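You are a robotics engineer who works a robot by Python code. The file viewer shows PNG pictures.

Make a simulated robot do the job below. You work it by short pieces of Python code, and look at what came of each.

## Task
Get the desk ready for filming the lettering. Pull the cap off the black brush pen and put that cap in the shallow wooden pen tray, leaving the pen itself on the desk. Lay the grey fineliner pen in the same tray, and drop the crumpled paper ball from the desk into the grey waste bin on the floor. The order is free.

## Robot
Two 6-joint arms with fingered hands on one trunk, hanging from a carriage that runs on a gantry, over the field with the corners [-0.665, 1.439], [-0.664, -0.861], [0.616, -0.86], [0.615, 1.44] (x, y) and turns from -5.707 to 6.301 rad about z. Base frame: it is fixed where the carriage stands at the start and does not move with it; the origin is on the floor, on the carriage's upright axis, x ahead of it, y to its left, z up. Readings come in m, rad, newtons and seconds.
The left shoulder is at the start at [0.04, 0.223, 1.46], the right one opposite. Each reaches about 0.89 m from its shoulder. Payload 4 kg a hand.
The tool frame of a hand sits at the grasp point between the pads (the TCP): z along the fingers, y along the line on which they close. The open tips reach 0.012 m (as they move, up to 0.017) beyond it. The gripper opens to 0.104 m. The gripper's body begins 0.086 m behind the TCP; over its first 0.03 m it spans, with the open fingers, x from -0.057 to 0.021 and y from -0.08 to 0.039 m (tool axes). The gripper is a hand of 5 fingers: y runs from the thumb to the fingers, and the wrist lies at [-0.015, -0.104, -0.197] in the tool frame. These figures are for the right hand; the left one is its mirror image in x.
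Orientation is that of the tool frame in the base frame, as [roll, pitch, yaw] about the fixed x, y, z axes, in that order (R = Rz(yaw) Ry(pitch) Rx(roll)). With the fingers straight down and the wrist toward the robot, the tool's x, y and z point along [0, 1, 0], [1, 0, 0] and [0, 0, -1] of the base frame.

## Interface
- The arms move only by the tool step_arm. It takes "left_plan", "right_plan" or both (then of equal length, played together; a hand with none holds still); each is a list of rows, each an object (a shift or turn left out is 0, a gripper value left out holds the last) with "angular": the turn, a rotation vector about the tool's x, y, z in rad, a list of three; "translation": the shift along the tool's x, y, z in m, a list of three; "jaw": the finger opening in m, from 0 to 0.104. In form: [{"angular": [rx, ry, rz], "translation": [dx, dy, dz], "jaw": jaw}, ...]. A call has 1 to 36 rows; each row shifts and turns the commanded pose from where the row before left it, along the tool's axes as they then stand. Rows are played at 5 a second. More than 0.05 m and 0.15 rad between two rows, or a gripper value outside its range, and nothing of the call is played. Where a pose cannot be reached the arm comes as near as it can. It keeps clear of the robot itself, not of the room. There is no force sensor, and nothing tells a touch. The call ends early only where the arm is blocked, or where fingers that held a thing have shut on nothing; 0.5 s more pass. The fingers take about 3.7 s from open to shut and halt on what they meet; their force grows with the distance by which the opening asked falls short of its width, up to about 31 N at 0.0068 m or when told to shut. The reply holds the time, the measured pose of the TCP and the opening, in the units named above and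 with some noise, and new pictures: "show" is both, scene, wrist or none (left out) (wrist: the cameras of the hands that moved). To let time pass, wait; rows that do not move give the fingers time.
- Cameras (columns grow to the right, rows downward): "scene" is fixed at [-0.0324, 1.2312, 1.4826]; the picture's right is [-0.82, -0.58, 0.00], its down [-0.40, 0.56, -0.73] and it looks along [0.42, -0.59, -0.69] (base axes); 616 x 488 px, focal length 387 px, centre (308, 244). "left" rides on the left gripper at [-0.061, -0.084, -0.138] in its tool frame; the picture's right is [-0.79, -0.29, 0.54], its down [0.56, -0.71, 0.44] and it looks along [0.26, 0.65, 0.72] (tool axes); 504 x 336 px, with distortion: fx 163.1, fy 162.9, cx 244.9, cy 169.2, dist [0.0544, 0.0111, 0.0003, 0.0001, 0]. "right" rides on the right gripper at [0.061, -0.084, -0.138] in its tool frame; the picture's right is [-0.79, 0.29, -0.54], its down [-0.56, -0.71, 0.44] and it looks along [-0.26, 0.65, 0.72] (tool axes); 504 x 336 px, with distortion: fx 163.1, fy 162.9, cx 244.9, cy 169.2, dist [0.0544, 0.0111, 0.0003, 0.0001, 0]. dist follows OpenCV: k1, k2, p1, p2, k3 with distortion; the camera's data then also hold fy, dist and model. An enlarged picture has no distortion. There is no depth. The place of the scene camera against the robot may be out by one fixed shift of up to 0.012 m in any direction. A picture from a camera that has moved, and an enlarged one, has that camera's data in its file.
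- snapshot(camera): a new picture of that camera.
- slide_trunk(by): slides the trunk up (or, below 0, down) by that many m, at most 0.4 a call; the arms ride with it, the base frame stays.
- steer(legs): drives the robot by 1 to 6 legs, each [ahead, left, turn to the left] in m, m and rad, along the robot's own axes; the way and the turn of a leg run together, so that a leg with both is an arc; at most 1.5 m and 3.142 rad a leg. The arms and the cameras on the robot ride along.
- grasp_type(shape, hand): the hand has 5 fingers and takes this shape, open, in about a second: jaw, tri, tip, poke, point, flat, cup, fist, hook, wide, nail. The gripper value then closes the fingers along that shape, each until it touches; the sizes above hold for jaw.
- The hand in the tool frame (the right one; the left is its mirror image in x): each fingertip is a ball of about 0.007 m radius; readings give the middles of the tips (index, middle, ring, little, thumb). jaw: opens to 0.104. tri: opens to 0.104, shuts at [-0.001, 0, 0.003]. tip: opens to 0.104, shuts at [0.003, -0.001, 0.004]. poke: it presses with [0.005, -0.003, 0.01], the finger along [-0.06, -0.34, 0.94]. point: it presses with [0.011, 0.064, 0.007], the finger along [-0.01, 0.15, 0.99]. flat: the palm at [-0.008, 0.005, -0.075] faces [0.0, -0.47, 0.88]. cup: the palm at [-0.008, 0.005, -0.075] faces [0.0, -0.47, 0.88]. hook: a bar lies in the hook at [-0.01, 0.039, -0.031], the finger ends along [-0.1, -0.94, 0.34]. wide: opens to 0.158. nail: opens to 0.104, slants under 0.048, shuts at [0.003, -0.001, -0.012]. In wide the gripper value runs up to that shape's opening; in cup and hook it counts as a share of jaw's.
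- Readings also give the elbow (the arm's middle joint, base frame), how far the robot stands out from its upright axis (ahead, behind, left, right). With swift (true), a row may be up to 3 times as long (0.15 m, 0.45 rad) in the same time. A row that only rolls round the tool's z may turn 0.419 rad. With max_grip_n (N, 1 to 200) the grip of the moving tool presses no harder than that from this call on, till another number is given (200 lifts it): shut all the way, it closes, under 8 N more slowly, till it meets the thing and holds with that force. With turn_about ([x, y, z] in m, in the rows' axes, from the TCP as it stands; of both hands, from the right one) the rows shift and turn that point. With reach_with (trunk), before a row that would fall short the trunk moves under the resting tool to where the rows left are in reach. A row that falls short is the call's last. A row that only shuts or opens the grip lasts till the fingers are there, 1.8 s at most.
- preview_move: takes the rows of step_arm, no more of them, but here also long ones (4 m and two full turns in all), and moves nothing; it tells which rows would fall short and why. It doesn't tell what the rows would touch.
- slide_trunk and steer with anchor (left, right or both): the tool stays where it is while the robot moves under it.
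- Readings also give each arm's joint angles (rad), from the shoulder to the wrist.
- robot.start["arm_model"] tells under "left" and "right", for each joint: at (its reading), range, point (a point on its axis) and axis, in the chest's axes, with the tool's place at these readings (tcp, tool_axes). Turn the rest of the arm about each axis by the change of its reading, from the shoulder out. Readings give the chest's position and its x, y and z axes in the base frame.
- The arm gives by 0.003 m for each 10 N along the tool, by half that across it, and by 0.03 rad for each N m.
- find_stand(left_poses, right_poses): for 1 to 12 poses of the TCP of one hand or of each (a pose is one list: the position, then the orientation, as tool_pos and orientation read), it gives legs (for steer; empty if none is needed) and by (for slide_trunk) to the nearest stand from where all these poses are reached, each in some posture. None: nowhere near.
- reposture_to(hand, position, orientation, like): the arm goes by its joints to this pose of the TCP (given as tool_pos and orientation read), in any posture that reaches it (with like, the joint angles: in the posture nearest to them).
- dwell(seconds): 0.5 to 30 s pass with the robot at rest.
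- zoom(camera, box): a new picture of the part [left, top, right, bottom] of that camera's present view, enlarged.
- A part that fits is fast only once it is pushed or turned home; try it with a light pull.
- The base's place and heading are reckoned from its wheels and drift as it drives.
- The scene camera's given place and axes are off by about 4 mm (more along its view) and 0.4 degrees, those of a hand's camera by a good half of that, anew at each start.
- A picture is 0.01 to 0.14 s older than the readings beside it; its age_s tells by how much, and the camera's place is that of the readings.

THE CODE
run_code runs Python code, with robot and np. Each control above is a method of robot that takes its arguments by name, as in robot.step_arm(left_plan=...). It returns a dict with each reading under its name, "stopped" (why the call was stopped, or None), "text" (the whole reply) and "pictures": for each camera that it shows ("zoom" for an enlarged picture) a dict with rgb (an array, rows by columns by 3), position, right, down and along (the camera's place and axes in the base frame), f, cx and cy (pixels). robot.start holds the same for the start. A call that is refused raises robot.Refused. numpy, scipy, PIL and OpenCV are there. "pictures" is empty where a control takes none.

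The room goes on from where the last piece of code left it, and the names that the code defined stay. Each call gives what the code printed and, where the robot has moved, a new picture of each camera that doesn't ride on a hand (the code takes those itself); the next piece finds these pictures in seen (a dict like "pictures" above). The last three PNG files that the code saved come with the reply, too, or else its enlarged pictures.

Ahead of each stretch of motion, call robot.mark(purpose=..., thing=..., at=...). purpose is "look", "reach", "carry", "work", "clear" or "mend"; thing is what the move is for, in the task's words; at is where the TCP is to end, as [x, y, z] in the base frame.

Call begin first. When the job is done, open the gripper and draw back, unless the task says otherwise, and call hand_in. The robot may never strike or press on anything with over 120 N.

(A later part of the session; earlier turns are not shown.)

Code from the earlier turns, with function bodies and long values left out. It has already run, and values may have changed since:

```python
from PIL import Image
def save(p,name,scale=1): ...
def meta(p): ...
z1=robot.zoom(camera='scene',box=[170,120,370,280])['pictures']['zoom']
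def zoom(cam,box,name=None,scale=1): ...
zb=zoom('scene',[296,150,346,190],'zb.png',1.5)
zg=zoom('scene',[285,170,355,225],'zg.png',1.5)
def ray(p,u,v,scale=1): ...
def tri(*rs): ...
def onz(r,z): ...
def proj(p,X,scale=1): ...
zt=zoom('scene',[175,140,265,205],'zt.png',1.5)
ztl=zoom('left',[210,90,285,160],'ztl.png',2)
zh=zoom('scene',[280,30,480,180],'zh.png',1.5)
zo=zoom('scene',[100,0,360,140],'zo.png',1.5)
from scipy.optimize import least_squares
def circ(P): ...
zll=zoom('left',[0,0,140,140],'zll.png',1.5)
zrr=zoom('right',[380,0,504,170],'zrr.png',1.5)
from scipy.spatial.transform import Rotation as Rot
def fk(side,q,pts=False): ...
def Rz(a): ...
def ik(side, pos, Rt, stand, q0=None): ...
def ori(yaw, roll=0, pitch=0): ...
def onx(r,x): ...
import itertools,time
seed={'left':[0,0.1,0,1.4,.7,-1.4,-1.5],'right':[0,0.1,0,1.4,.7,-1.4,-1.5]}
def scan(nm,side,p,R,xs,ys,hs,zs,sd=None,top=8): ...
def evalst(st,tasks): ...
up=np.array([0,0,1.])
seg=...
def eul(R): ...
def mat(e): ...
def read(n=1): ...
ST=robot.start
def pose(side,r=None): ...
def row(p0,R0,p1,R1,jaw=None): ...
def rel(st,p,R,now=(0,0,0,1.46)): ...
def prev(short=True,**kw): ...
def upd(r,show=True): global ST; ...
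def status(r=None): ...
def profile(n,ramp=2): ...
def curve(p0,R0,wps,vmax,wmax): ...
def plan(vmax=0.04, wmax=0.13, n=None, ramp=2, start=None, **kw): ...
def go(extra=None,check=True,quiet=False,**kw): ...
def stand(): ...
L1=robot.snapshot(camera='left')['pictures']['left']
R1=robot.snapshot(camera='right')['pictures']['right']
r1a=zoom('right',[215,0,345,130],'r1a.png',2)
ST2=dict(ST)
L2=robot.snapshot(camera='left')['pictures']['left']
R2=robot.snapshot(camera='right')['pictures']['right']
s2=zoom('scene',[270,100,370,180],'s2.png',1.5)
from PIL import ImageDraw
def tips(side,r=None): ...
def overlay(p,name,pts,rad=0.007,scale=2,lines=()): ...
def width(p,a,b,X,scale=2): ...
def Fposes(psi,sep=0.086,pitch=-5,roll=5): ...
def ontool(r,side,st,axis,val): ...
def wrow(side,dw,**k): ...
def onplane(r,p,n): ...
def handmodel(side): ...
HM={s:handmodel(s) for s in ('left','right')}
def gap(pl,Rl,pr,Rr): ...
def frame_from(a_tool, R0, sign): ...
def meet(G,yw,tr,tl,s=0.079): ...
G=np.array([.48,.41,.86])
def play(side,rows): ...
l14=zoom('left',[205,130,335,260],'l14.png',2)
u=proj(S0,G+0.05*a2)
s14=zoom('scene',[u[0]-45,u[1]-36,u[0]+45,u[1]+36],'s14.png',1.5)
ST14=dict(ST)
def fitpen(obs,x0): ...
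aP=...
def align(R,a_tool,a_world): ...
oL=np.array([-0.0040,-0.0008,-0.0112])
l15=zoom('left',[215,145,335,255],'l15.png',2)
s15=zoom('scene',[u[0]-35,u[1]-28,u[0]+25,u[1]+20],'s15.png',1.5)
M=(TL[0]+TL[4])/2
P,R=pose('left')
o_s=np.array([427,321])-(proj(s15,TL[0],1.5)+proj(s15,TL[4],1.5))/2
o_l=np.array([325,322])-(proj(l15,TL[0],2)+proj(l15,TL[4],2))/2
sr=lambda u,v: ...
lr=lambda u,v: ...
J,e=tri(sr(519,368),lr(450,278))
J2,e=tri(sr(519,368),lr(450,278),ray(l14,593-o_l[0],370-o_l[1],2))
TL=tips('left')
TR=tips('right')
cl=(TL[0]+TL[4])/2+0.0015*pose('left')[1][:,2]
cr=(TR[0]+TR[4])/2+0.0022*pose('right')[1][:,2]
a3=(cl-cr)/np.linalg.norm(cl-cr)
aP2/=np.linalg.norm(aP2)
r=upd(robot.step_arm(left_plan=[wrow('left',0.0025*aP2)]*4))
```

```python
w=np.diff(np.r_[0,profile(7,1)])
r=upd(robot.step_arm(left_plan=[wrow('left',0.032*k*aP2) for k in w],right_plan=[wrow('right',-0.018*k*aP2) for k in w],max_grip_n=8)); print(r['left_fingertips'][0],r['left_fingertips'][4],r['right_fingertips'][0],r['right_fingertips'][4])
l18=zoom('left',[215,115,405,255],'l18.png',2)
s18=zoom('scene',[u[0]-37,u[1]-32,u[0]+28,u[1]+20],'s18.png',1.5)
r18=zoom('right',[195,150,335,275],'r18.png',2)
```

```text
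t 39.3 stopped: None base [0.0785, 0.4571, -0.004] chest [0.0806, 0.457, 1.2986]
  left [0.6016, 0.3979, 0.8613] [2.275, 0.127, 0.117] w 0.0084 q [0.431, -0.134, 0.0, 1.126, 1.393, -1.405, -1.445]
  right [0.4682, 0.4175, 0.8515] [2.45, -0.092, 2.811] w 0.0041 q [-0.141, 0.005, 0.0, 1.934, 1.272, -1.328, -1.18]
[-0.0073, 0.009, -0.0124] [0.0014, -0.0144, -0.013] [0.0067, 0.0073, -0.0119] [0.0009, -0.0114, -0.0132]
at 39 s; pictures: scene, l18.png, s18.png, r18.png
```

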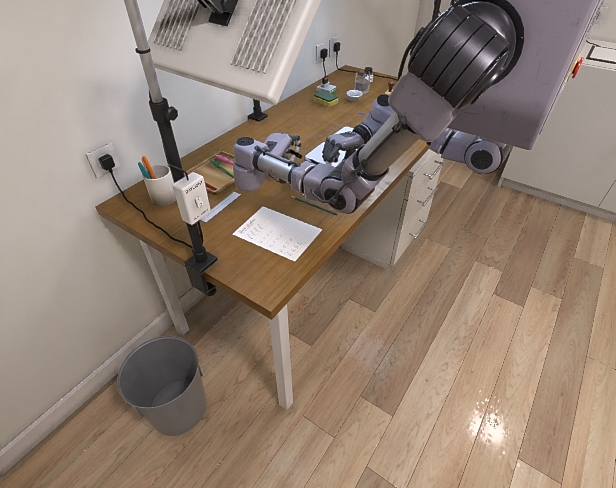

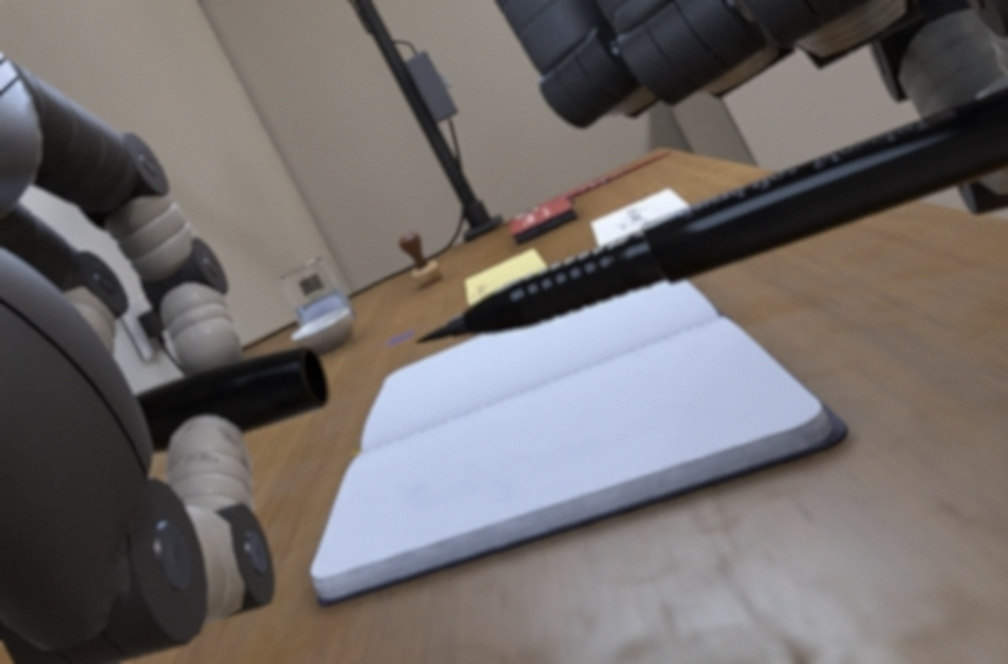

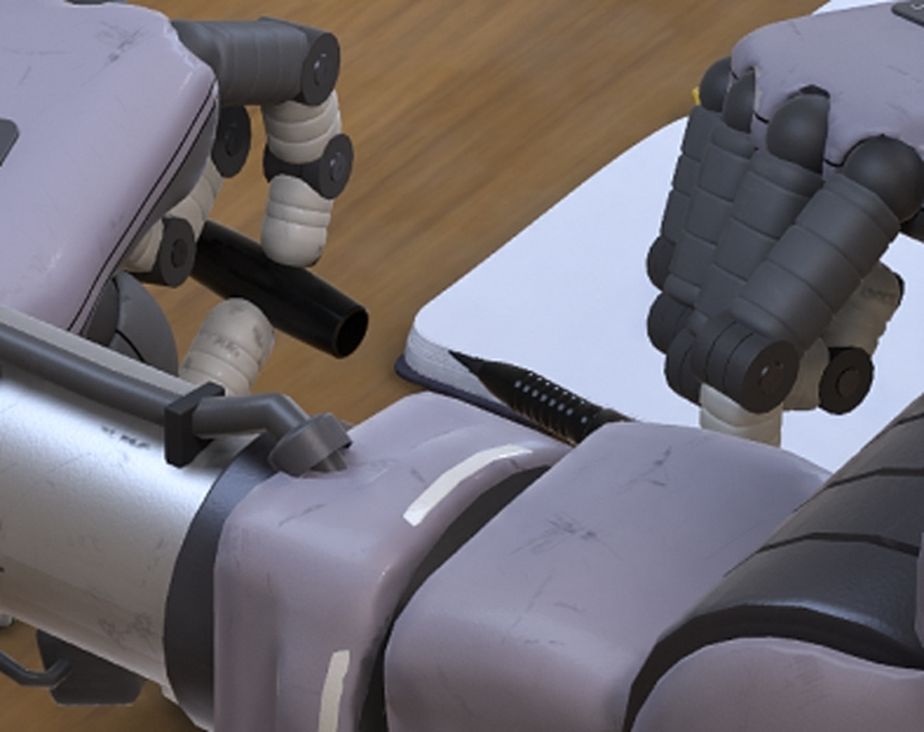

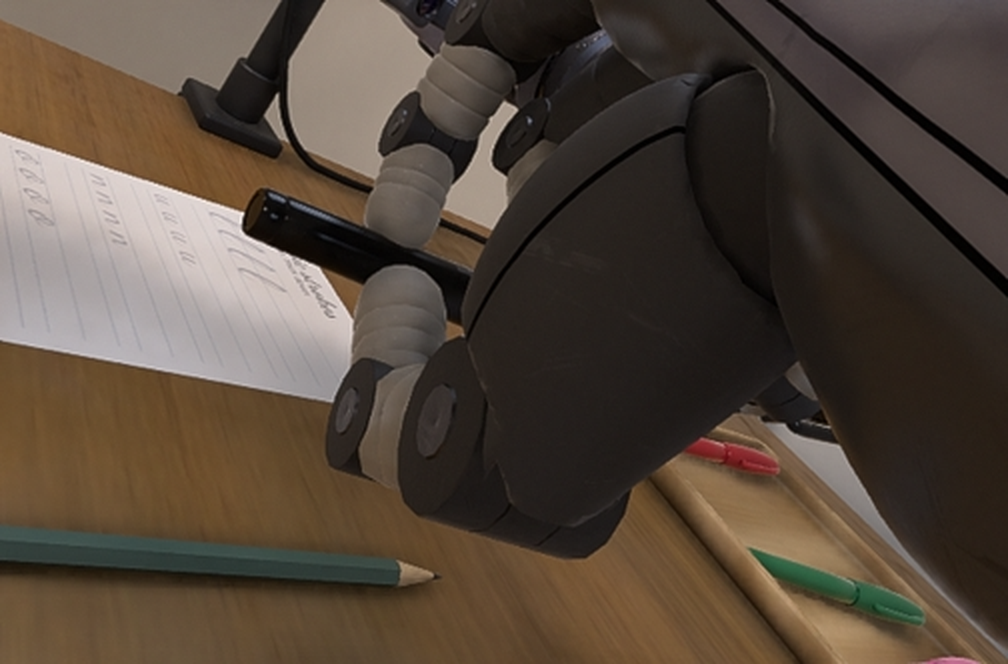

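```python
ST18=dict(ST)
# scene calibration from points known through the hand cameras
TL14=tips('left',ST14); TR14=tips('right',ST14); TR2=tips('right',ST2)
K=[(zg,(63,346),1.5,[0.587,0.456,0.7435]),(z1,(287,264),1,[0.625,0.542,0.740]),(zg,(811,464),1.5,[0.416,0.394,0.7447]),(zg,(283,288),1.5,[0.5535,0.4125,0.7487]),
   (zb,(704,577),1.5,[0.5126,0.3097,0.7445]),(zb,(207,238),1.5,[0.648,0.2728,0.7488]),
   (zh,(654,478),1.5,[0.4201,-0.2024,0.7405]),(zh,(576,453),1.5,[0.4961,-0.2081,0.7405]),(zh,(528,440),1.5,[0.5417,-0.2074,0.7405]),(zh,(449,420),1.5,[0.6186,-0.2037,0.7405]),
   (s14,(342,171),1.5,TL14[0]),(s14,(287,337),1.5,TL14[4]),(s14,(584,383),1.5,TR14[0]),(s2,(608,515),1.5,TR2[4])]
def scal(p,x):
    Q=Rot.from_rotvec(x[3:]).as_matrix(); return {**p,'position':p['position']+x[:3],'right':Q@p['right'],'down':Q@p['down'],'along':Q@p['along']}
def f(x):
    o=[]
    for p,uv,s,X in K:
        oo,d=ray(scal(p,x),*uv,s); o+=list(np.cross(np.array(X)-oo,d)/0.001)
    return np.r_[o,x[:3]/0.01,x[3:]/0.007]
rs=least_squares(f,np.zeros(6)); SX=rs.x; print(SX,np.linalg.norm(rs.fun[:-6].reshape(-1,3),axis=1).round(1))
SC=lambda p: scal(p,SX)
for n,a,b,c in [('far right',(478,147),(579,90),(813,628)),('near right',(815,281),(720,268),(683,533)),('pink cap',(418,199),(518,149),(801,599)),('pink end',(733,326),(647,312),(690,520)),('green cap',(365,244),(468,206),(786,568)),('green end',(611,416),(517,420),None)]:
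    rr=[ray(SC(zt),*a,1.5),ray(ztl,*b,2)]+([ray(r1a,*c,2)] if c else [])
    X,e=tri(*rr); print(n,X,np.round(e,4),'scene only',onz(rr[0],0.757 if 'right' in n else 0.751))
print('near left',onz(ray(SC(zt),408,566,1.5),0.757),'red end',onz(ray(SC(zt),425,539,1.5),0.749),'red cap',*tri(ray(ztl,285,352,2),ray(r1a,764,495,2),ray(r18,779,467,2)))
print('green cap',*tri(ray(SC(zt),365,244,1.5),ray(r18,924,617,2)))
print('far left',onz(ray(ztl,241,370,2),0.757))
nib,e=tri(ray(SC(s18),448,351,1.5),ray(l18,418,341,2)); print('nib',nib,e)
E,aP,res=fitpen([(0,ray(r18,255,213,2)),(.082,ray(l18,660,256,2)),(.1225,ray(l18,418,341,2)),(.1225,ray(SC(s18),448,351,1.5))],[*G,0,0])
P,R=pose('right'); print(E,aP,res,R.T@(E+.031*aP-P),R.T@aP,np.linalg.norm(nib-E))
TR=tips('right'); c=(TR[0]+TR[4])/2+0.002*R[:,2]; print('pinch->nib',R.T@(nib-c)/np.linalg.norm(nib-c),np.linalg.norm(nib-c))
```

```text
[ 0.0058  0.0046 -0.0029  0.0056  0.0003 -0.0076] [0.2 0.6 0.8 0.4 0.1 0.1 0.6 0.4 0.2 0.5 0.5 1.  0.6 0.9]
far right [0.943  0.391  0.7516] [0.0031 0.0013 0.0019] scene only [0.9408 0.3935 0.757 ]
near right [0.7873 0.3898 0.7508] [0.0038 0.0001 0.0038] scene only [0.7859 0.3929 0.757 ]
pink cap [0.9396 0.4258 0.7503] [0.0019 0.0015 0.0008] scene only [0.9415 0.424  0.751 ]
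pink end [0.8001 0.4198 0.7471] [0.0011 0.0017 0.0007] scene only [0.7972 0.4227 0.751 ]
green cap [0.931  0.4583 0.7507] [0.003  0.0021 0.001 ] scene only [0.9356 0.4556 0.751 ]
green end [0.7946 0.4843 0.7487] [0.0017 0.0017] scene only [0.7945 0.4853 0.751 ]
near left [0.7836 0.5873 0.757 ] red end [0.7983 0.5668 0.749 ] red cap [0.9322 0.5635 0.7519] [np.float64(0.002153317246906723), np.float64(0.0010000737361519625), np.float64(0.002116078024001654)]
green cap [0.9321 0.4584 0.753 ] [np.float64(0.0005984744666003918), np.float64(0.0005984744666003519)]
far left [0.9318 0.5848 0.757 ]
nib [0.5566 0.3983 0.8612] [np.float64(0.0003069560409981351), np.float64(0.0003069560409980238)]
[0.4331 0.412  0.8576] [ 0.9952 -0.091   0.0353] [0.0006 0.0019 0.0009 0.0012] [ 0.002  -0.0026 -0.0113] [-0.9635  0.2619  0.0554] 0.1243138682139963
pinch->nib [-0.9732  0.2271  0.0368] 0.09494209646761476
at 39 s; pictures: none, as the robot has not moved
```

```python
aR=np.array([-0.968,0.245,0.046]); aR/=np.linalg.norm(aR); oR=np.array([0.0035,-0.002,-0.0108])
psi=-12; ax=Rz(np.radians(psi))@[1,0,0.008]; ax/=np.linalg.norm(ax)
Rp=align(ori(psi+90-14,0,-2),aR,ax); pin=np.array([0.5385,0.308,0.7462]); pp=pin-Rp@oR; print(pp,eul(Rp))
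kw=dict(right=[(pp+[-0.004,0.003,0.035],Rp),(pp+0.010*up,Rp,0.012),(pp,Rp,0.005)],vmax=0.022,wmax=0.09)
plx=plan(**kw); print([float(gap(*pose('left'),*r_)[0]) for r_ in play('right',plx['right_plan'])])
robot.mark(purpose='carry',thing='black brush pen',at=pp.tolist())
r=go(**kw); print(r['right_fingertips'][0],r['right_fingertips'][4],tips('right')[[0,4]])
u2=proj(robot.snapshot(camera='left')['pictures']['left'],pin+0.03*ax); print(u2)
l19=zoom('left',[u2[0]-45,u2[1]-35,u2[0]+45,min(336,u2[1]+30)],'l19.png',2)
r19=zoom('right',[195,160,305,265],'r19.png',2)
```

```text
[0.5432 0.3085 0.7357] [3.0955 0.0441 2.6826]
[0.0646, 0.0596, 0.0571, 0.0562, 0.0605, 0.0594, 0.0594, 0.0593, 0.0619, 0.0693, 0.0757, 0.0799, 0.0818, 0.0824]
t 42.2 stopped: None base [0.0785, 0.4571, -0.004] chest [0.0806, 0.4569, 1.2987]
  left [0.603, 0.3982, 0.8591] [2.275, 0.127, 0.117] w 0.0085 q [0.433, -0.136, 0.0, 1.122, 1.391, -1.405, -1.447]
  right [0.5442, 0.3087, 0.7354] [3.095, 0.046, 2.683] w 0.004 q [0.099, -0.054, 0.0, 1.58, 0.555, -1.339, -1.168]
[0.006, 0.0066, -0.0115] [-0.0004, -0.0107, -0.0122] [[0.541  0.317  0.7469]
 [0.5391 0.2987 0.7471]]
[323.5514 240.1794]
at 42 s; pictures: scene, l19.png, r19.png
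```

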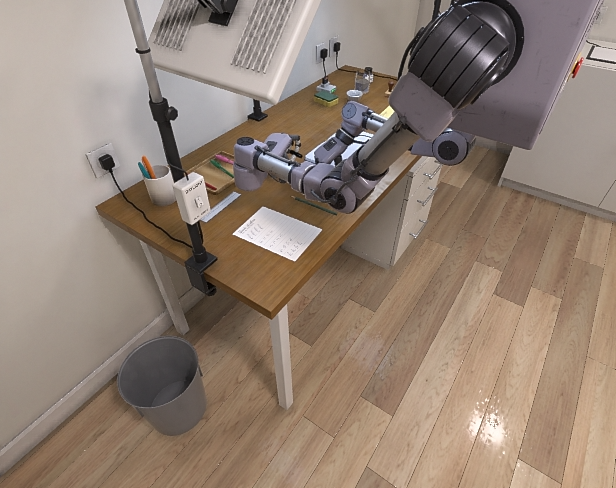

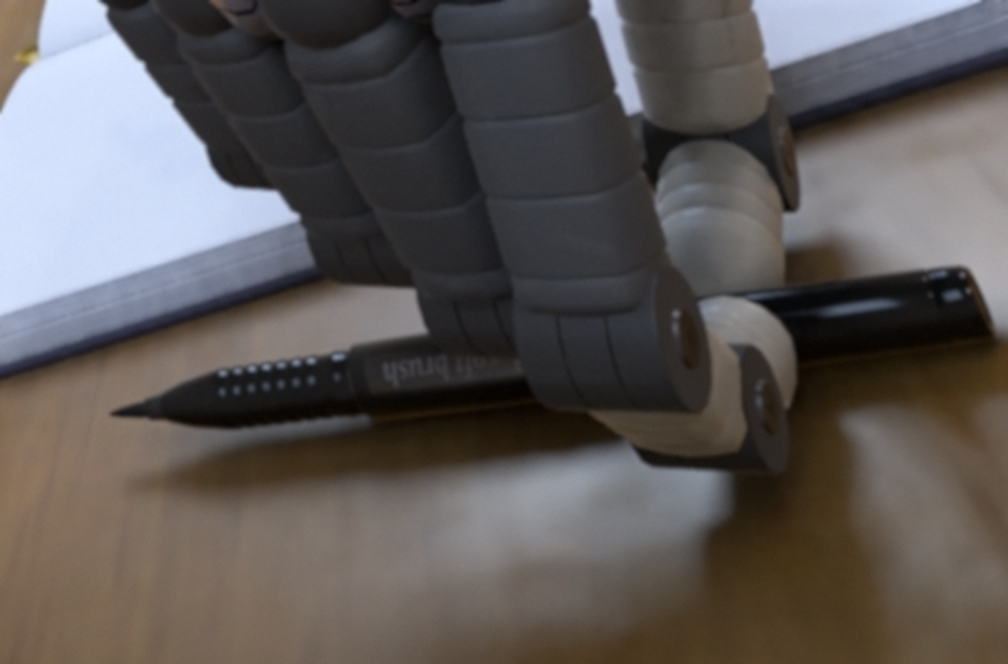

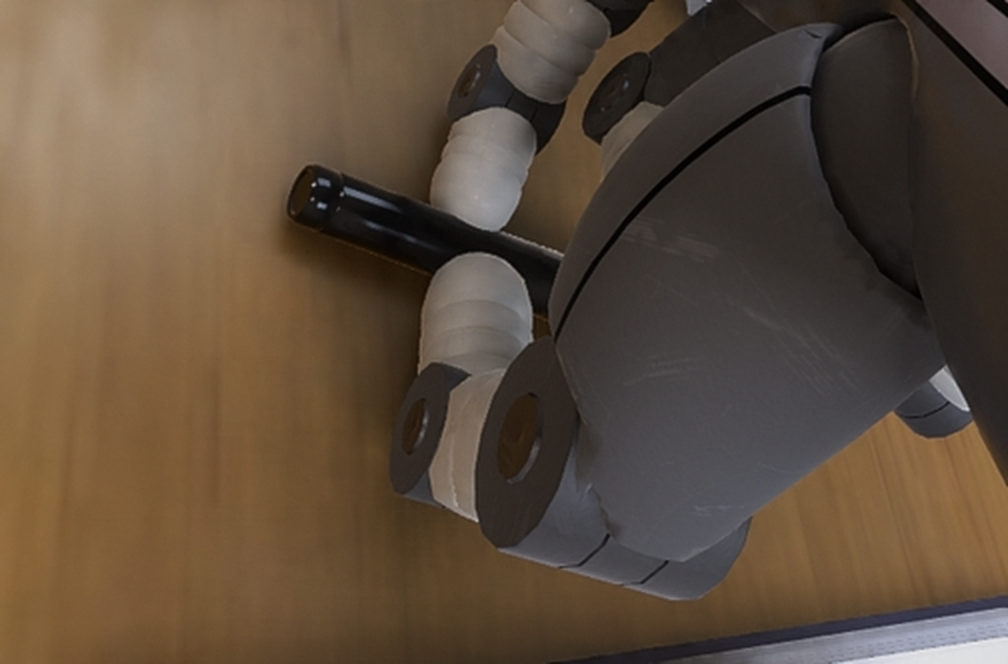

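```python
robot.mark(purpose='clear',thing='black brush pen',at=[0.46,0.18,0.88])
r=upd(robot.step_arm(right_plan=[{'jaw':0.02},{}])); print(r['right_fingertips'][0],r['right_fingertips'][4])
l20=zoom('left',[u2[0]-45,u2[1]-35,u2[0]+45,min(336,u2[1]+30)],'l20.png',2)
r20=zoom('right',[195,160,305,265],'r20.png',2)
def Lpose(pin,psi,pitch=-2):
    R=ori(psi-90+16,0,pitch); return np.array(pin)-R@oL,R
tB=[('tray','left',*Lpose((0.872,0.53,0.751),0)),('trayup','left',*Lpose((0.865,0.53,0.80),0)),('grey','left',*Lpose((0.488,0.404,0.7465),7.5)),('greyup','left',*Lpose((0.495,0.404,0.79),7.5)),('cap','left',*Lpose((0.885,0.495,0.751),0))]
res=[]
for x,y,h,z in itertools.product([.15,.18,.21,.24,.27],[.2,.25,.3,.35],[-32,-24,-16,-8],[1.24,1.27,1.2986]):
    st=(x,y,np.radians(h),z)
    sh=np.array([x,y,z])+Rz(st[2])@[.04,.223,0]
    d=min(np.linalg.norm(sh-s) for s in seg)
    if d<.14 or np.linalg.norm(sh-[.86,.62,.935])>.66: continue
    o=evalst(st,tB)
    if o: res.append((min(min(a[1] for a in o),(min(a[2][3] for a in o)-.5)/2),x,y,h,z,round(d,3),o))
for r in sorted(res,reverse=True)[:5]+sorted([r for r in res if r[4]>1.29],reverse=True)[:4]: print(r[:6]); [print('    ',a) for a in r[6]]
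```

```text
t 44.9 stopped: None base [0.0785, 0.4571, -0.004] chest [0.0806, 0.4566, 1.2987]
  left [0.603, 0.3977, 0.8591] [2.275, 0.127, 0.117] w 0.0084 q [0.433, -0.136, 0.0, 1.122, 1.391, -1.405, -1.447]
  right [0.545, 0.3066, 0.736] [3.098, 0.048, 2.683] w 0.0231 q [0.101, -0.054, 0.0, 1.58, 0.552, -1.34, -1.168]
[0.0069, 0.0176, -0.0125] [0.0007, -0.0193, -0.0131]
(0.12, 0.27, 0.2, -16, 1.2986, np.float64(0.144))
     ('tray', np.float64(0.68), [0.52, 0.58, 0.0, 0.74, 1.2, -1.33, -1.6], [0.58, 0.54, 1.06])
     ('trayup', np.float64(0.63), [0.36, 0.66, 0.0, 1.1, 1.28, -1.38, -1.37], [0.55, 0.57, 1.05])
     ('grey', np.float64(0.26), [-0.89, 0.42, 0.0, 2.2, 0.83, -0.77, -0.93], [0.19, 0.6, 1.08])
     ('greyup', np.float64(0.18), [-0.96, 0.53, 0.0, 2.34, 0.77, -0.76, -0.75], [0.2, 0.63, 1.1])
     ('cap', np.float64(0.7), [0.54, 0.52, 0.0, 0.76, 1.14, -1.31, -1.55], [0.59, 0.52, 1.06])
(np.float64(0.11), 0.21, 0.25, -24, 1.27, np.float64(0.153))
     ('tray', np.float64(0.71), [0.51, 0.66, 0.0, 0.77, 1.26, -1.3, -1.49], [0.57, 0.56, 1.05])
     ('trayup', np.float64(0.68), [0.36, 0.75, 0.0, 1.1, 1.34, -1.33, -1.27], [0.54, 0.6, 1.04])
     ('grey', np.float64(0.24), [-0.85, 0.38, 0.0, 2.28, 0.67, -0.82, -0.69], [0.19, 0.64, 1.04])
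     ('greyup', np.float64(0.11), [-0.89, 0.5, 0.0, 2.4, 0.63, -0.83, -0.52], [0.21, 0.68, 1.06])
     ('cap', np.float64(0.72), [0.56, 0.59, 0.0, 0.75, 1.18, -1.28, -1.45], [0.58, 0.54, 1.04])
(np.float64(0.09), 0.27, 0.2, -16, 1.27, np.float64(0.163))
     ('tray', np.float64(0.64), [0.43, 0.62, 0.0, 0.94, 1.24, -1.36, -1.47], [0.56, 0.56, 1.03])
     ('trayup', np.float64(0.61), [0.32, 0.71, 0.0, 1.21, 1.31, -1.4, -1.29], [0.54, 0.59, 1.03])
     ('grey', np.float64(0.2), [-0.95, 0.49, 0.0, 2.3, 0.79, -0.76, -0.82], [0.19, 0.62, 1.07])
     ('greyup', np.float64(0.09), [-1.02, 0.63, 0.0, 2.42, 0.71, -0.72, -0.62], [0.21, 0.66, 1.1])
     ('cap', np.float64(0.65), [0.46, 0.55, 0.0, 0.95, 1.16, -1.36, -1.42], [0.57, 0.53, 1.02])
(np.float64(0.09), 0.24, 0.25, -16, 1.27, np.float64(0.141))
     ('tray', np.float64(0.66), [0.55, 0.51, 0.0, 0.85, 1.11, -1.35, -1.46], [0.56, 0.56, 1.03])
     ('trayup', np.float64(0.58), [0.44, 0.58, 0.0, 1.14, 1.16, -1.43, -1.26], [0.54, 0.59, 1.02])
     ('grey', np.float64(0.22), [-0.76, 0.22, 0.0, 2.29, 0.67, -1.04, -0.89], [0.16, 0.58, 1.01])
     ('greyup', np.float64(0.09), [-0.78, 0.29, 0.0, 2.42, 0.66, -1.1, -0.77], [0.16, 0.61, 1.01])
     ('cap', np.float64(0.67), [0.6, 0.44, 0.0, 0.82, 1.04, -1.33, -1.43], [0.57, 0.54, 1.03])
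(np.float64(0.08), 0.24, 0.25, -24, 1.27, np.float64(0.141))
     ('tray', np.float64(0.75), [0.3, 0.71, 0.0, 1.05, 1.34, -1.26, -1.35], [0.55, 0.6, 1.03])
     ('trayup', np.float64(0.75), [0.19, 0.81, 0.0, 1.29, 1.42, -1.26, -1.18], [0.54, 0.64, 1.04])
     ('grey', np.float64(0.21), [-0.92, 0.32, 0.0, 2.3, 0.65, -0.8, -0.75], [0.19, 0.64, 1.05])
     ('greyup', np.float64(0.08), [-0.97, 0.42, 0.0, 2.43, 0.6, -0.82, -0.58], [0.2, 0.67, 1.07])
     ('cap', np.float64(0.74), [0.36, 0.64, 0.0, 1.04, 1.25, -1.26, -1.31], [0.56, 0.57, 1.02])
(0.12, 0.27, 0.2, -16, 1.2986, np.float64(0.144))
     ('tray', np.float64(0.68), [0.52, 0.58, 0.0, 0.74, 1.2, -1.33, -1.6], [0.58, 0.54, 1.06])
     ('trayup', np.float64(0.63), [0.36, 0.66, 0.0, 1.1, 1.28, -1.38, -1.37], [0.55, 0.57, 1.05])
     ('grey', np.float64(0.26), [-0.89, 0.42, 0.0, 2.2, 0.83, -0.77, -0.93], [0.19, 0.6, 1.08])
     ('greyup', np.float64(0.18), [-0.96, 0.53, 0.0, 2.34, 0.77, -0.76, -0.75], [0.2, 0.63, 1.1])
     ('cap', np.float64(0.7), [0.54, 0.52, 0.0, 0.76, 1.14, -1.31, -1.55], [0.59, 0.52, 1.06])
(0.044999999999999984, 0.24, 0.2, -24, 1.2986, np.float64(0.155))
     ('tray', np.float64(0.56), [0.5, 0.7, 0.0, 0.59, 1.34, -1.28, -1.68], [0.6, 0.53, 1.08])
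     ('trayup', np.float64(0.72), [0.26, 0.82, 0.0, 1.03, 1.46, -1.28, -1.4], [0.55, 0.58, 1.08])
     ('grey', np.float64(0.17), [-0.98, 0.53, 0.0, 2.18, 0.81, -0.57, -0.76], [0.23, 0.64, 1.11])
     ('greyup', np.float64(0.08), [-1.07, 0.67, 0.0, 2.3, 0.68, -0.52, -0.52], [0.25, 0.67, 1.14])
     ('cap', np.float64(0.62), [0.51, 0.65, 0.0, 0.65, 1.29, -1.26, -1.6], [0.6, 0.51, 1.08])
(np.float64(0.01), 0.27, 0.2, -24, 1.2986, np.float64(0.15))
     ('tray', np.float64(0.78), [0.24, 0.76, 0.0, 0.94, 1.46, -1.23, -1.51], [0.57, 0.57, 1.06])
     ('trayup', np.float64(0.82), [0.08, 0.89, 0.0, 1.22, 1.56, -1.19, -1.32], [0.55, 0.61, 1.08])
     ('grey', np.float64(0.11), [-1.05, 0.47, 0.0, 2.2, 0.79, -0.55, -0.82], [0.23, 0.63, 1.12])
     ('greyup', np.float64(0.01), [-1.14, 0.59, 0.0, 2.33, 0.66, -0.51, -0.59], [0.25, 0.66, 1.15])
     ('cap', np.float64(0.78), [0.27, 0.7, 0.0, 0.97, 1.38, -1.22, -1.44], [0.58, 0.55, 1.05])
at 45 s; pictures: scene, l20.png, r20.png
```

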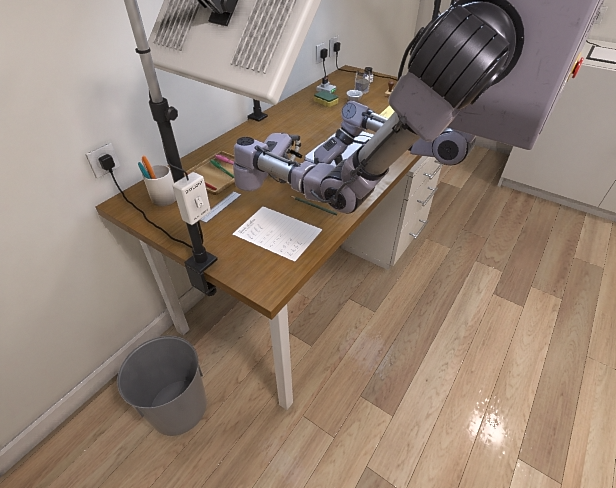

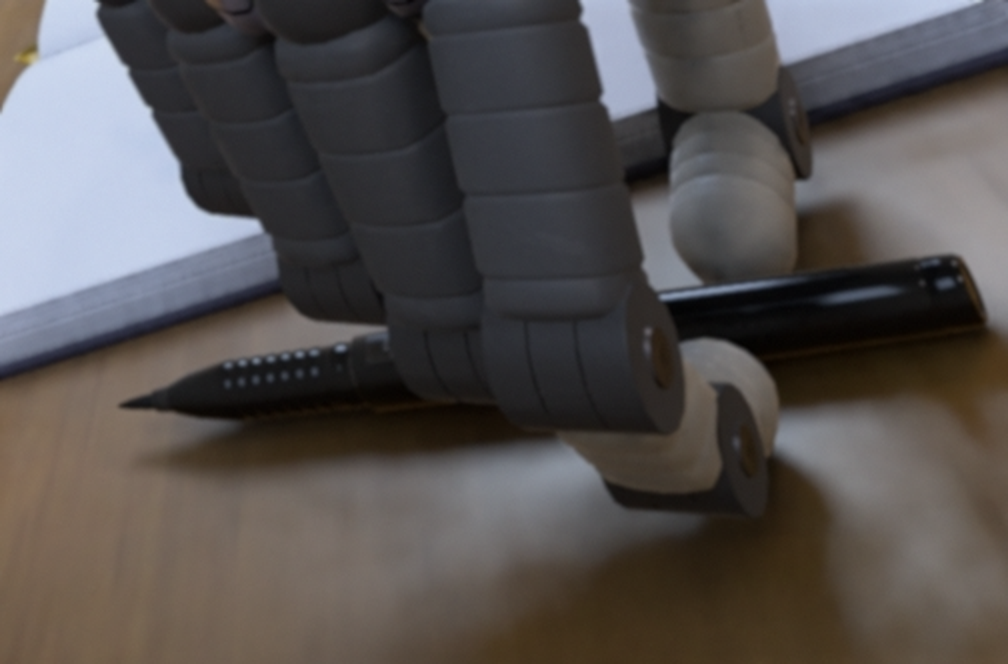

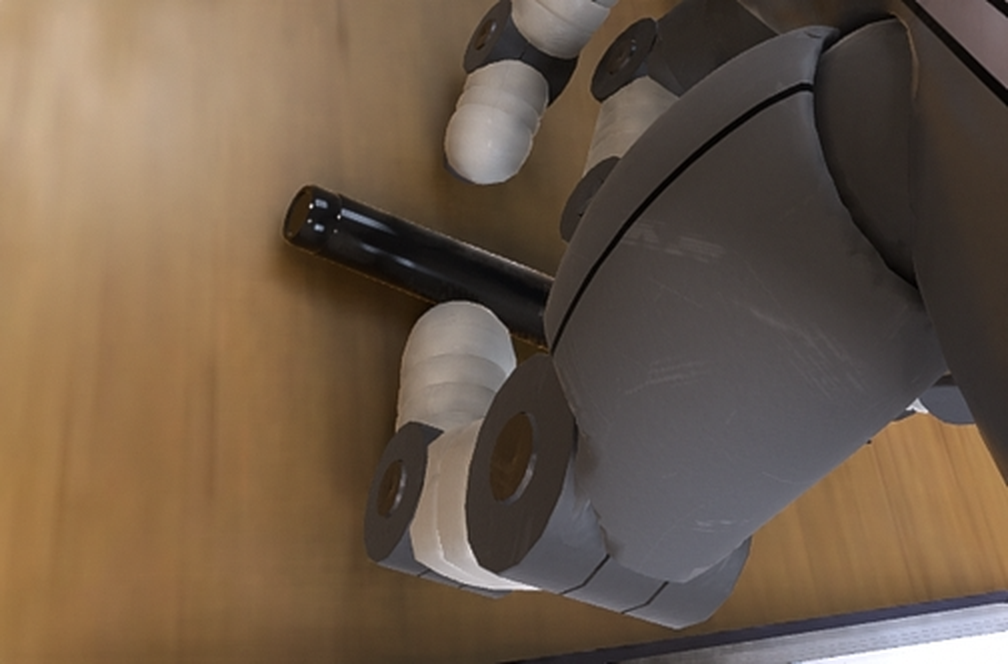

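```python
print('overhead lens',onplane(ray(L2,350,100,2),[0,0.084,0],np.array([0,1,0])),'body',onplane(ray(L2,312,112,2),[0,0.084,0],np.array([0,1,0])),'arm',onplane(ray(L2,70,185,2),[0,0.084,0],np.array([0,1,0])))
for a,b in [((182,152),(378,205)),((345,-35),(471,118))]: print('right panel',*tri(ray(L1,*a,2),ray(L2,*b,2)))
print('r panel far low',*tri(ray(zrr,338,145,1.5),ray(L2,436,263,2)))
C0,_=tri(ray(SC(zo),140,228,1.5),ray(zll,239,303,1.5)); print('left panel far-low',C0,_,'near-low',onz(ray(SC(zo),622,372,1.5),C0[2]))
for n,(a,b) in {'caster':(120,188),'caster2':(38,80)}.items(): print(n,onz(ray(R2,a,b,2),0))
print('seat corner',*tri(ray(R2,322,88,2),ray(R1,398,47,2)))
def armpts(side,q,st):
    p,R,P=fk(side,q,True); B_=Rz(st[2]); o=np.array([st[0],st[1],st[3]]); P=P@B_.T+o; p=B_@p+o; R=B_@R
    S=[[*P[1],.085]]
    for t,r_ in ((.25,.065),(.5,.05),(.75,.05),(1,.08)): S.append([*(P[1]*(1-t)+P[3]*t),r_])
    for t,r_ in ((.3,.06),(.6,.05),(1,.07)): S.append([*(P[3]*(1-t)+P[5]*t),r_])
    S.append([*P[6],.06])
    H=HM[side][::4]; S+= [[*(R@h[:3]+p),h[3]+.004] for h in np.r_[H,HM[side][-3:-1]]]
    return np.array(S)
Sn=robot.snapshot(camera='scene')['pictures']['scene']; Sn=SC(Sn)
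im=Image.fromarray(Sn['rgb'].astype(np.uint8)).resize((1232,976),Image.LANCZOS); d=ImageDraw.Draw(im)
for side in ('left','right'):
    for s in armpts(side,ST[side+'_joint angles'],stand())[:9]:
        c=proj(Sn,s[:3],2); rr=2*387*s[3]/((s[:3]-Sn['position'])@Sn['along']); d.ellipse([c[0]-rr,c[1]-rr,c[0]+rr,c[1]+rr],outline=(255,0,0))
im.crop((300,0,1232,600)).save('arm.png')
print('trunk bottom',onplane(ray(Sn,533,148),[0,0.457+0.11,0],np.array([0,1,0])),onplane(ray(Sn,450,127),[0,0.457+0.11,0],np.array([0,1,0])))
print('switch box',onplane(ray(Sn,196,205),[0,0.812,0],np.array([0,1,0])))
```

```text
overhead lens [0.5818 0.084  1.3499] body [0.6404 0.084  1.3745] arm [1.0347 0.084  1.5279]
right panel [ 0.7287 -0.3113  1.3969] [np.float64(0.00019499847625776103), np.float64(0.00019499847625794312)]
right panel [ 0.3992 -0.3019  1.4007] [np.float64(0.0046342300232473455), np.float64(0.004634230023247258)]
r panel far low [ 0.7254 -0.501   1.2171] [np.float64(0.0010167190387481394), np.float64(0.0010167190387482376)]
left panel far-low [0.7666 0.73   1.1842] [np.float64(0.001962767065599215), np.float64(0.00196276706559937)] near-low [0.4029 0.7209 1.1842]
caster [-0.0821  0.9829  0.    ]
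caster2 [-0.3031  1.1905 -0.    ]
seat corner [0.2521 1.1567 0.429 ] [np.float64(0.004127182057728536), np.float64(0.004127182057728373)]
trunk bottom [-0.0061  0.567   1.1578] [0.1316 0.567  1.1549]
switch box [0.5772 0.812  0.9407]
at 45 s; pictures: arm.png
```

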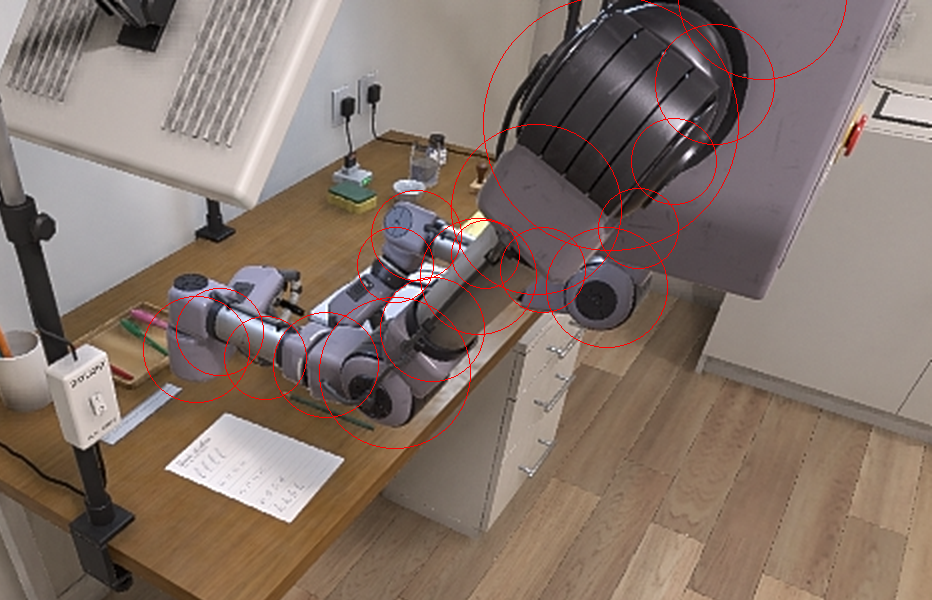

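```python
def boxdist(X,c,axes,half):
    l=np.abs((X-c)@axes)-half; return np.linalg.norm(np.maximum(l,0),axis=1)+np.minimum(l.max(1),0)
s45=np.sqrt(.5)
OBS={'panel':(np.array([.585,.63,1.283]),np.array([[1,0,0],[0,-s45,s45],[0,s45,s45]]).T,np.array([.185,.14,.02])),
     'rpanel':(np.array([.565,-.41,1.31]),np.array([[1,0,0],[0,s45,s45],[0,-s45,s45]]).T,np.array([.18,.14,.02])),
     'pole':(np.array([.612,.815,1.1]),np.eye(3),np.array([.025,.03,.45])),
     'switch':(np.array([.575,.812,.94]),np.eye(3),np.array([.025,.035,.06])),
     'cam':(np.array([.62,.084,1.45]),np.eye(3),np.array([.09,.08,.11])),
     'cup':(np.array([.91,.69,.82]),np.eye(3),np.array([.05,.05,.08]))}
def clear(side,q,st,obs=None):
    S=armpts(side,q,st); best=(9,'',0)
    for k,b in (obs or OBS).items():
        dd=boxdist(S[:,:3],*b)-S[:,3]
        if dd.min()<best[0]: best=(round(float(dd.min()),3),k,int(dd.argmin()))
    return best
path=[Lpose((0.885,0.495,0.751),0),Lpose((0.872,0.53,0.751),0),Lpose((0.86,0.53,0.79),0),Lpose((0.75,0.47,0.80),2),Lpose((0.66,0.43,0.80),4),Lpose((0.57,0.41,0.80),6),Lpose((0.495,0.404,0.775),7.5),Lpose((0.488,0.404,0.7465),7.5)]
res=[]; t0=time.time()
for x,y,h,z in itertools.product([.17,.2,.23,.26],[.17,.21,.25,.29,.33],[-24,-16,-8,0],[1.24,1.27,1.2986]):
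    st=(x,y,np.radians(h),z); sh=np.array([x,y,z])+Rz(st[2])@[.04,.223,0]
    if np.linalg.norm(sh-[.86,.62,.935])>.665 or boxdist(sh[None],*OBS['panel'])[0]<.115: continue
    q=seed['left']; mm=[]; cc=[]; q4=[]
    for p,R in path:
        q,e,mg,P=ik('left',p,R,st,q)
        if e>1e-3: break
        mm.append(mg); cc.append(clear('left',q,st)); q4.append(q[3])
    else: res.append((min(cc)[0],x,y,h,z,round(float(min(mm)),2),round(float(min(q4)),2),min(cc)))
for r in sorted([r for r in res if r[5]>.05 and r[6]>.5],reverse=True)[:20]: print(r)
print(time.time()-t0)
```

```text
(-0.037, 0.26, 0.29, -8, 1.24, 0.07, 0.98, (-0.037, 'cup', 7))
(-0.037, 0.26, 0.25, -8, 1.27, 0.15, 0.72, (-0.037, 'cup', 7))
(-0.037, 0.26, 0.25, -8, 1.24, 0.06, 0.91, (-0.037, 'cup', 7))
(-0.037, 0.26, 0.25, -16, 1.27, 0.12, 1.0, (-0.037, 'cup', 7))
(-0.037, 0.26, 0.25, -24, 1.27, 0.11, 1.18, (-0.037, 'cup', 7))
(-0.037, 0.26, 0.21, -8, 1.27, 0.16, 0.51, (-0.037, 'cup', 7))
(-0.037, 0.26, 0.21, -8, 1.24, 0.06, 0.8, (-0.037, 'cup', 7))
(-0.037, 0.26, 0.21, -16, 1.2986, 0.23, 0.66, (-0.037, 'cup', 7))
(-0.037, 0.26, 0.21, -16, 1.27, 0.14, 0.89, (-0.037, 'cup', 7))
(-0.037, 0.26, 0.17, -8, 1.24, 0.1, 0.55, (-0.037, 'cup', 7))
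(-0.037, 0.26, 0.17, -16, 1.27, 0.09, 0.67, (-0.037, 'cup', 7))
(-0.037, 0.23, 0.29, -8, 1.24, 0.12, 0.64, (-0.037, 'cup', 7))
(-0.037, 0.23, 0.29, -16, 1.24, 0.06, 0.97, (-0.037, 'cup', 7))
(-0.037, 0.23, 0.25, -16, 1.27, 0.15, 0.69, (-0.037, 'cup', 7))
(-0.037, 0.23, 0.25, -16, 1.24, 0.06, 0.9, (-0.037, 'cup', 7))
(-0.037, 0.23, 0.25, -24, 1.27, 0.13, 0.96, (-0.037, 'cup', 7))
(-0.037, 0.23, 0.21, -16, 1.24, 0.08, 0.77, (-0.037, 'cup', 7))
(-0.037, 0.2, 0.33, -16, 1.24, 0.14, 0.71, (-0.037, 'cup', 7))
(-0.037, 0.2, 0.33, -24, 1.24, 0.08, 1.0, (-0.037, 'cup', 7))
(-0.037, 0.2, 0.29, -16, 1.24, 0.11, 0.61, (-0.037, 'cup', 7))
7.462487697601318
at 45 s; pictures: none, as the robot has not moved
```

```python
zc=zoom('scene',[125,145,205,210],'zc.png',1.5)
print('teal top',*tri(ray(SC(zo),138,579,1.5),ray(R2,735,219,2)))
print('orange top',*tri(ray(SC(zo),155,556,1.5),ray(R2,749,239,2)))
Rn=robot.snapshot(camera='right')['pictures']['right']; save(Rn,'Rn.png',2)
```

```text
teal top [0.9243 0.7213 0.8792] [np.float64(0.002233181374298211), np.float64(0.0022331813742980915)]
orange top [0.9444 0.6894 0.8783] [np.float64(0.0017802734508811408), np.float64(0.0017802734508808994)]
at 45 s; pictures: zc.png, Rn.png
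```

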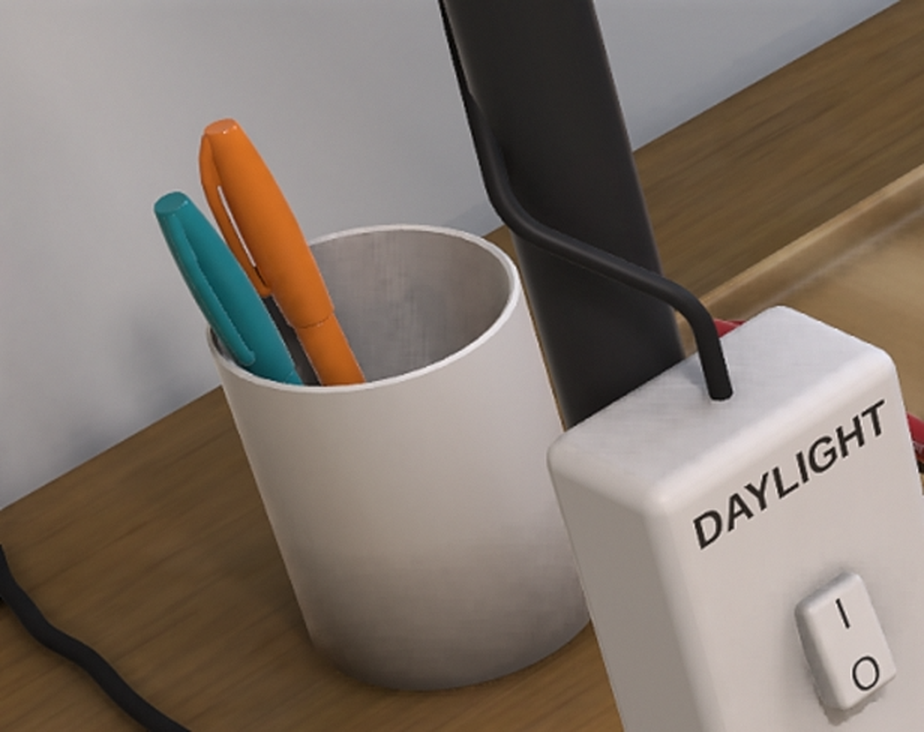

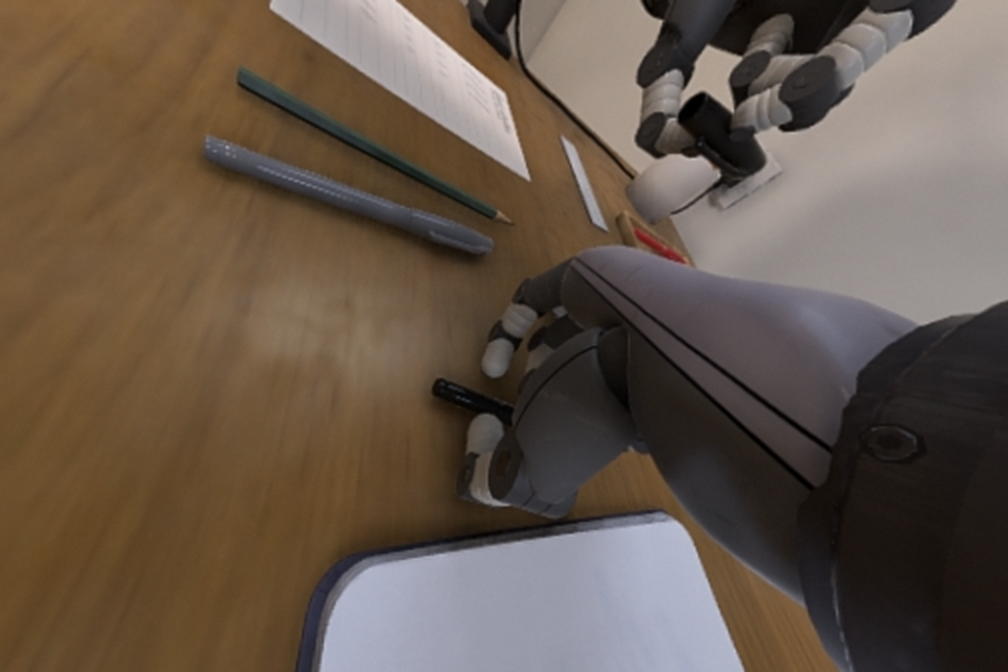

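```python
cb=circ([onz(ray(SC(zc),*q,1.5),0.74) for q in [(312,645),(350,677),(420,691),(490,682),(545,660),(585,628)]]); print(cb)
for h in (.83,.835,.84): print(h,circ([onz(ray(SC(zc),*q,1.5),h) for q in [(206,335),(240,377),(320,392),(420,372),(490,335),(520,280),(480,237),(400,224),(320,237)]]))
OBS['cup']=(np.array([.915,.683,.788]),np.eye(3),np.array([.04,.04,.048]))
OBS['cuppens']=(np.array([.932,.703,.85]),np.eye(3),np.array([.02,.026,.032]))
OB2={k:OBS[k] for k in ('panel','pole','switch','cam')}
res=[]; t0=time.time()
for x,y,h,z in itertools.product([.17,.2,.23,.26],[.17,.21,.25,.29,.33],[-24,-16,-8,0],[1.24,1.27,1.2986]):
    st=(x,y,np.radians(h),z); sh=np.array([x,y,z])+Rz(st[2])@[.04,.223,0]
    if np.linalg.norm(sh-[.86,.62,.935])>.665 or boxdist(sh[None],*OBS['panel'])[0]<.115: continue
    q=seed['left']; mm=[]; cc=[]; q4=[]
    for p,R in path:
        q,e,mg,P=ik('left',p,R,st,q)
        if e>1e-3: break
        mm.append(mg); cc.append(clear('left',q,st,OB2)); q4.append(q[3])
    else: res.append((min(cc)[0],x,y,h,z,round(float(min(mm)),2),round(float(min(q4)),2),min(cc)))
for r in sorted([r for r in res if r[5]>.05 and r[6]>.5],reverse=True)[:20]: print(r)
st=(.26,.21,np.radians(-16),1.2986); print(clear('left',ik('left',*path[1],st,seed['left'])[0],st))
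```

```text
(array([0.9086, 0.6866, 0.0405]), np.float64(0.0004223705467616065))
0.83 (array([0.9201, 0.6801, 0.0404]), np.float64(0.0007978308888269836))
0.835 (array([0.9128, 0.6844, 0.0401]), np.float64(0.0007916909551306112))
0.84 (array([0.9055, 0.6887, 0.0398]), np.float64(0.0007855510215077008))
(0.111, 0.26, 0.17, -8, 1.24, 0.1, 0.55, (0.111, 'panel', 0))
(0.085, 0.26, 0.21, -8, 1.24, 0.06, 0.8, (0.085, 'panel', 0))
(0.082, 0.23, 0.21, -16, 1.24, 0.08, 0.77, (0.082, 'panel', 4))
(0.067, 0.23, 0.25, -16, 1.24, 0.06, 0.9, (0.067, 'panel', 0))
(0.066, 0.26, 0.21, -8, 1.27, 0.16, 0.51, (0.066, 'panel', 0))
(0.063, 0.26, 0.21, -16, 1.27, 0.14, 0.89, (0.063, 'panel', 0))
(0.062, 0.2, 0.29, -16, 1.24, 0.11, 0.61, (0.062, 'panel', 0))
(0.06, 0.26, 0.25, -8, 1.24, 0.06, 0.91, (0.06, 'panel', 0))
(0.055, 0.23, 0.29, -8, 1.24, 0.12, 0.64, (0.055, 'panel', 0))
(0.054, 0.2, 0.29, -24, 1.24, 0.07, 0.94, (0.054, 'panel', 0))
(0.052, 0.17, 0.33, -24, 1.24, 0.12, 0.66, (0.052, 'panel', 0))
(0.049, 0.23, 0.25, -16, 1.27, 0.15, 0.69, (0.049, 'panel', 0))
(0.046, 0.26, 0.21, -16, 1.2986, 0.23, 0.66, (0.046, 'panel', 0))
(0.046, 0.2, 0.25, -24, 1.27, 0.17, 0.58, (0.046, 'panel', 4))
(0.043, 0.23, 0.29, -16, 1.24, 0.06, 0.97, (0.043, 'panel', 0))
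(0.042, 0.2, 0.33, -16, 1.24, 0.14, 0.71, (0.042, 'panel', 0))
(0.041, 0.26, 0.25, -8, 1.27, 0.15, 0.72, (0.041, 'panel', 0))
(0.036, 0.26, 0.29, -8, 1.24, 0.07, 0.98, (0.036, 'panel', 0))
(0.036, 0.26, 0.25, -16, 1.27, 0.12, 1.0, (0.036, 'panel', 0))
(0.036, 0.2, 0.29, -24, 1.27, 0.16, 0.75, (0.036, 'panel', 0))
(0.005, 'cup', 8)
at 45 s; pictures: none, as the robot has not moved
```

```python
B=(0.26,0.205,np.radians(-16),1.2986); now=stand()
P,R=pose('right'); Rpark=ori(72,0,-25); ppark=np.array([now[0]+0.37,now[1]-0.22,0.96])
pl,Rl=Lpose((0.585,0.55,0.83),16)
kw=dict(right=[(P+[0,-0.0015,0.018],R,0.009),(P+[-0.015,-0.012,0.07],R),(ppark,Rpark)],left=[(pl,Rl)],vmax=0.035,wmax=0.09)
plx=plan(**kw)
print([float(gap(*l,*r_)[0]) for l,r_ in zip(play('left',plx['left_plan']),play('right',plx['right_plan']))])
ql=ik('left',pl,Rl,now,ST['left_joint angles'])[0]; qr=ik('right',ppark,Rpark,now,ST['right_joint angles'])[0]; print(ql,qr)
cs=[(clear('left',ql,tuple(np.array(now)*(1-t)+np.array(B)*t)),clear('right',qr,tuple(np.array(now)*(1-t)+np.array(B)*t))) for t in np.linspace(0,1,6)]; print(cs)
assert min(min(c)[0] for c in cs)>0.025
robot.mark(purpose='clear',thing='black brush pen',at=ppark.tolist())
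r=go(**kw)
R21=robot.snapshot(camera='right')['pictures']['right']; save(R21,'R21.png',2)
L21=robot.snapshot(camera='left')['pictures']['left']; save(L21,'L21.png',2)
```

```text
[0.0824, 0.0838, 0.0858, 0.0881, 0.0959, 0.1063, 0.124, 0.1507, 0.1838, 0.2206, 0.2539, 0.2776, 0.2892]
[ 0.2415 -0.2267  0.      1.6348  0.3407 -1.4934 -0.9612] [-0.2243  0.9412  0.      2.2638  1.6989 -0.9641 -0.8784]
[((0.054, 'switch', 7), (0.203, 'cam', 7)), ((0.131, 'switch', 7), (0.198, 'cam', 7)), ((0.098, 'panel', 0), (0.204, 'cam', 7)), ((0.058, 'panel', 0), (0.225, 'cam', 7)), ((0.038, 'panel', 0), (0.209, 'rpanel', 7)), ((0.05, 'panel', 0), (0.165, 'rpanel', 7))]
NOT RUN: left hand would fall short: row 10, 11, 12, 13 (row 10: the arm would meet the robot's body; short by 0.005 m and 0.017 rad; another posture of the arm reaches the last pose; with reach_with the robot looks for a place from which the rows are in reach)
left fingertips at the last pose, as now bent (base frame): [[0.587, 0.539, 0.832], [0.595, 0.559, 0.878], [0.607, 0.571, 0.884], [0.62, 0.581, 0.889], [0.581, 0.562, 0.832]]
right fingertips at the last pose, as now bent (base frame): [[0.448, 0.249, 0.977], [0.453, 0.212, 1.0], [0.467, 0.201, 1.007], [0.48, 0.191, 1.011], [0.444, 0.216, 0.963]]
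Traceback (most recent call last):
  File "code47", line 12, in <module>
    r=go(**kw)
  File "code14", line 39, in go
    if 'fall short' in t: print('NOT RUN:',t); raise RuntimeError('short')
                                               ^^^^^^^^^^^^^^^^^^^^^^^^^^^
RuntimeError: short
at 45 s; pictures: scene
```

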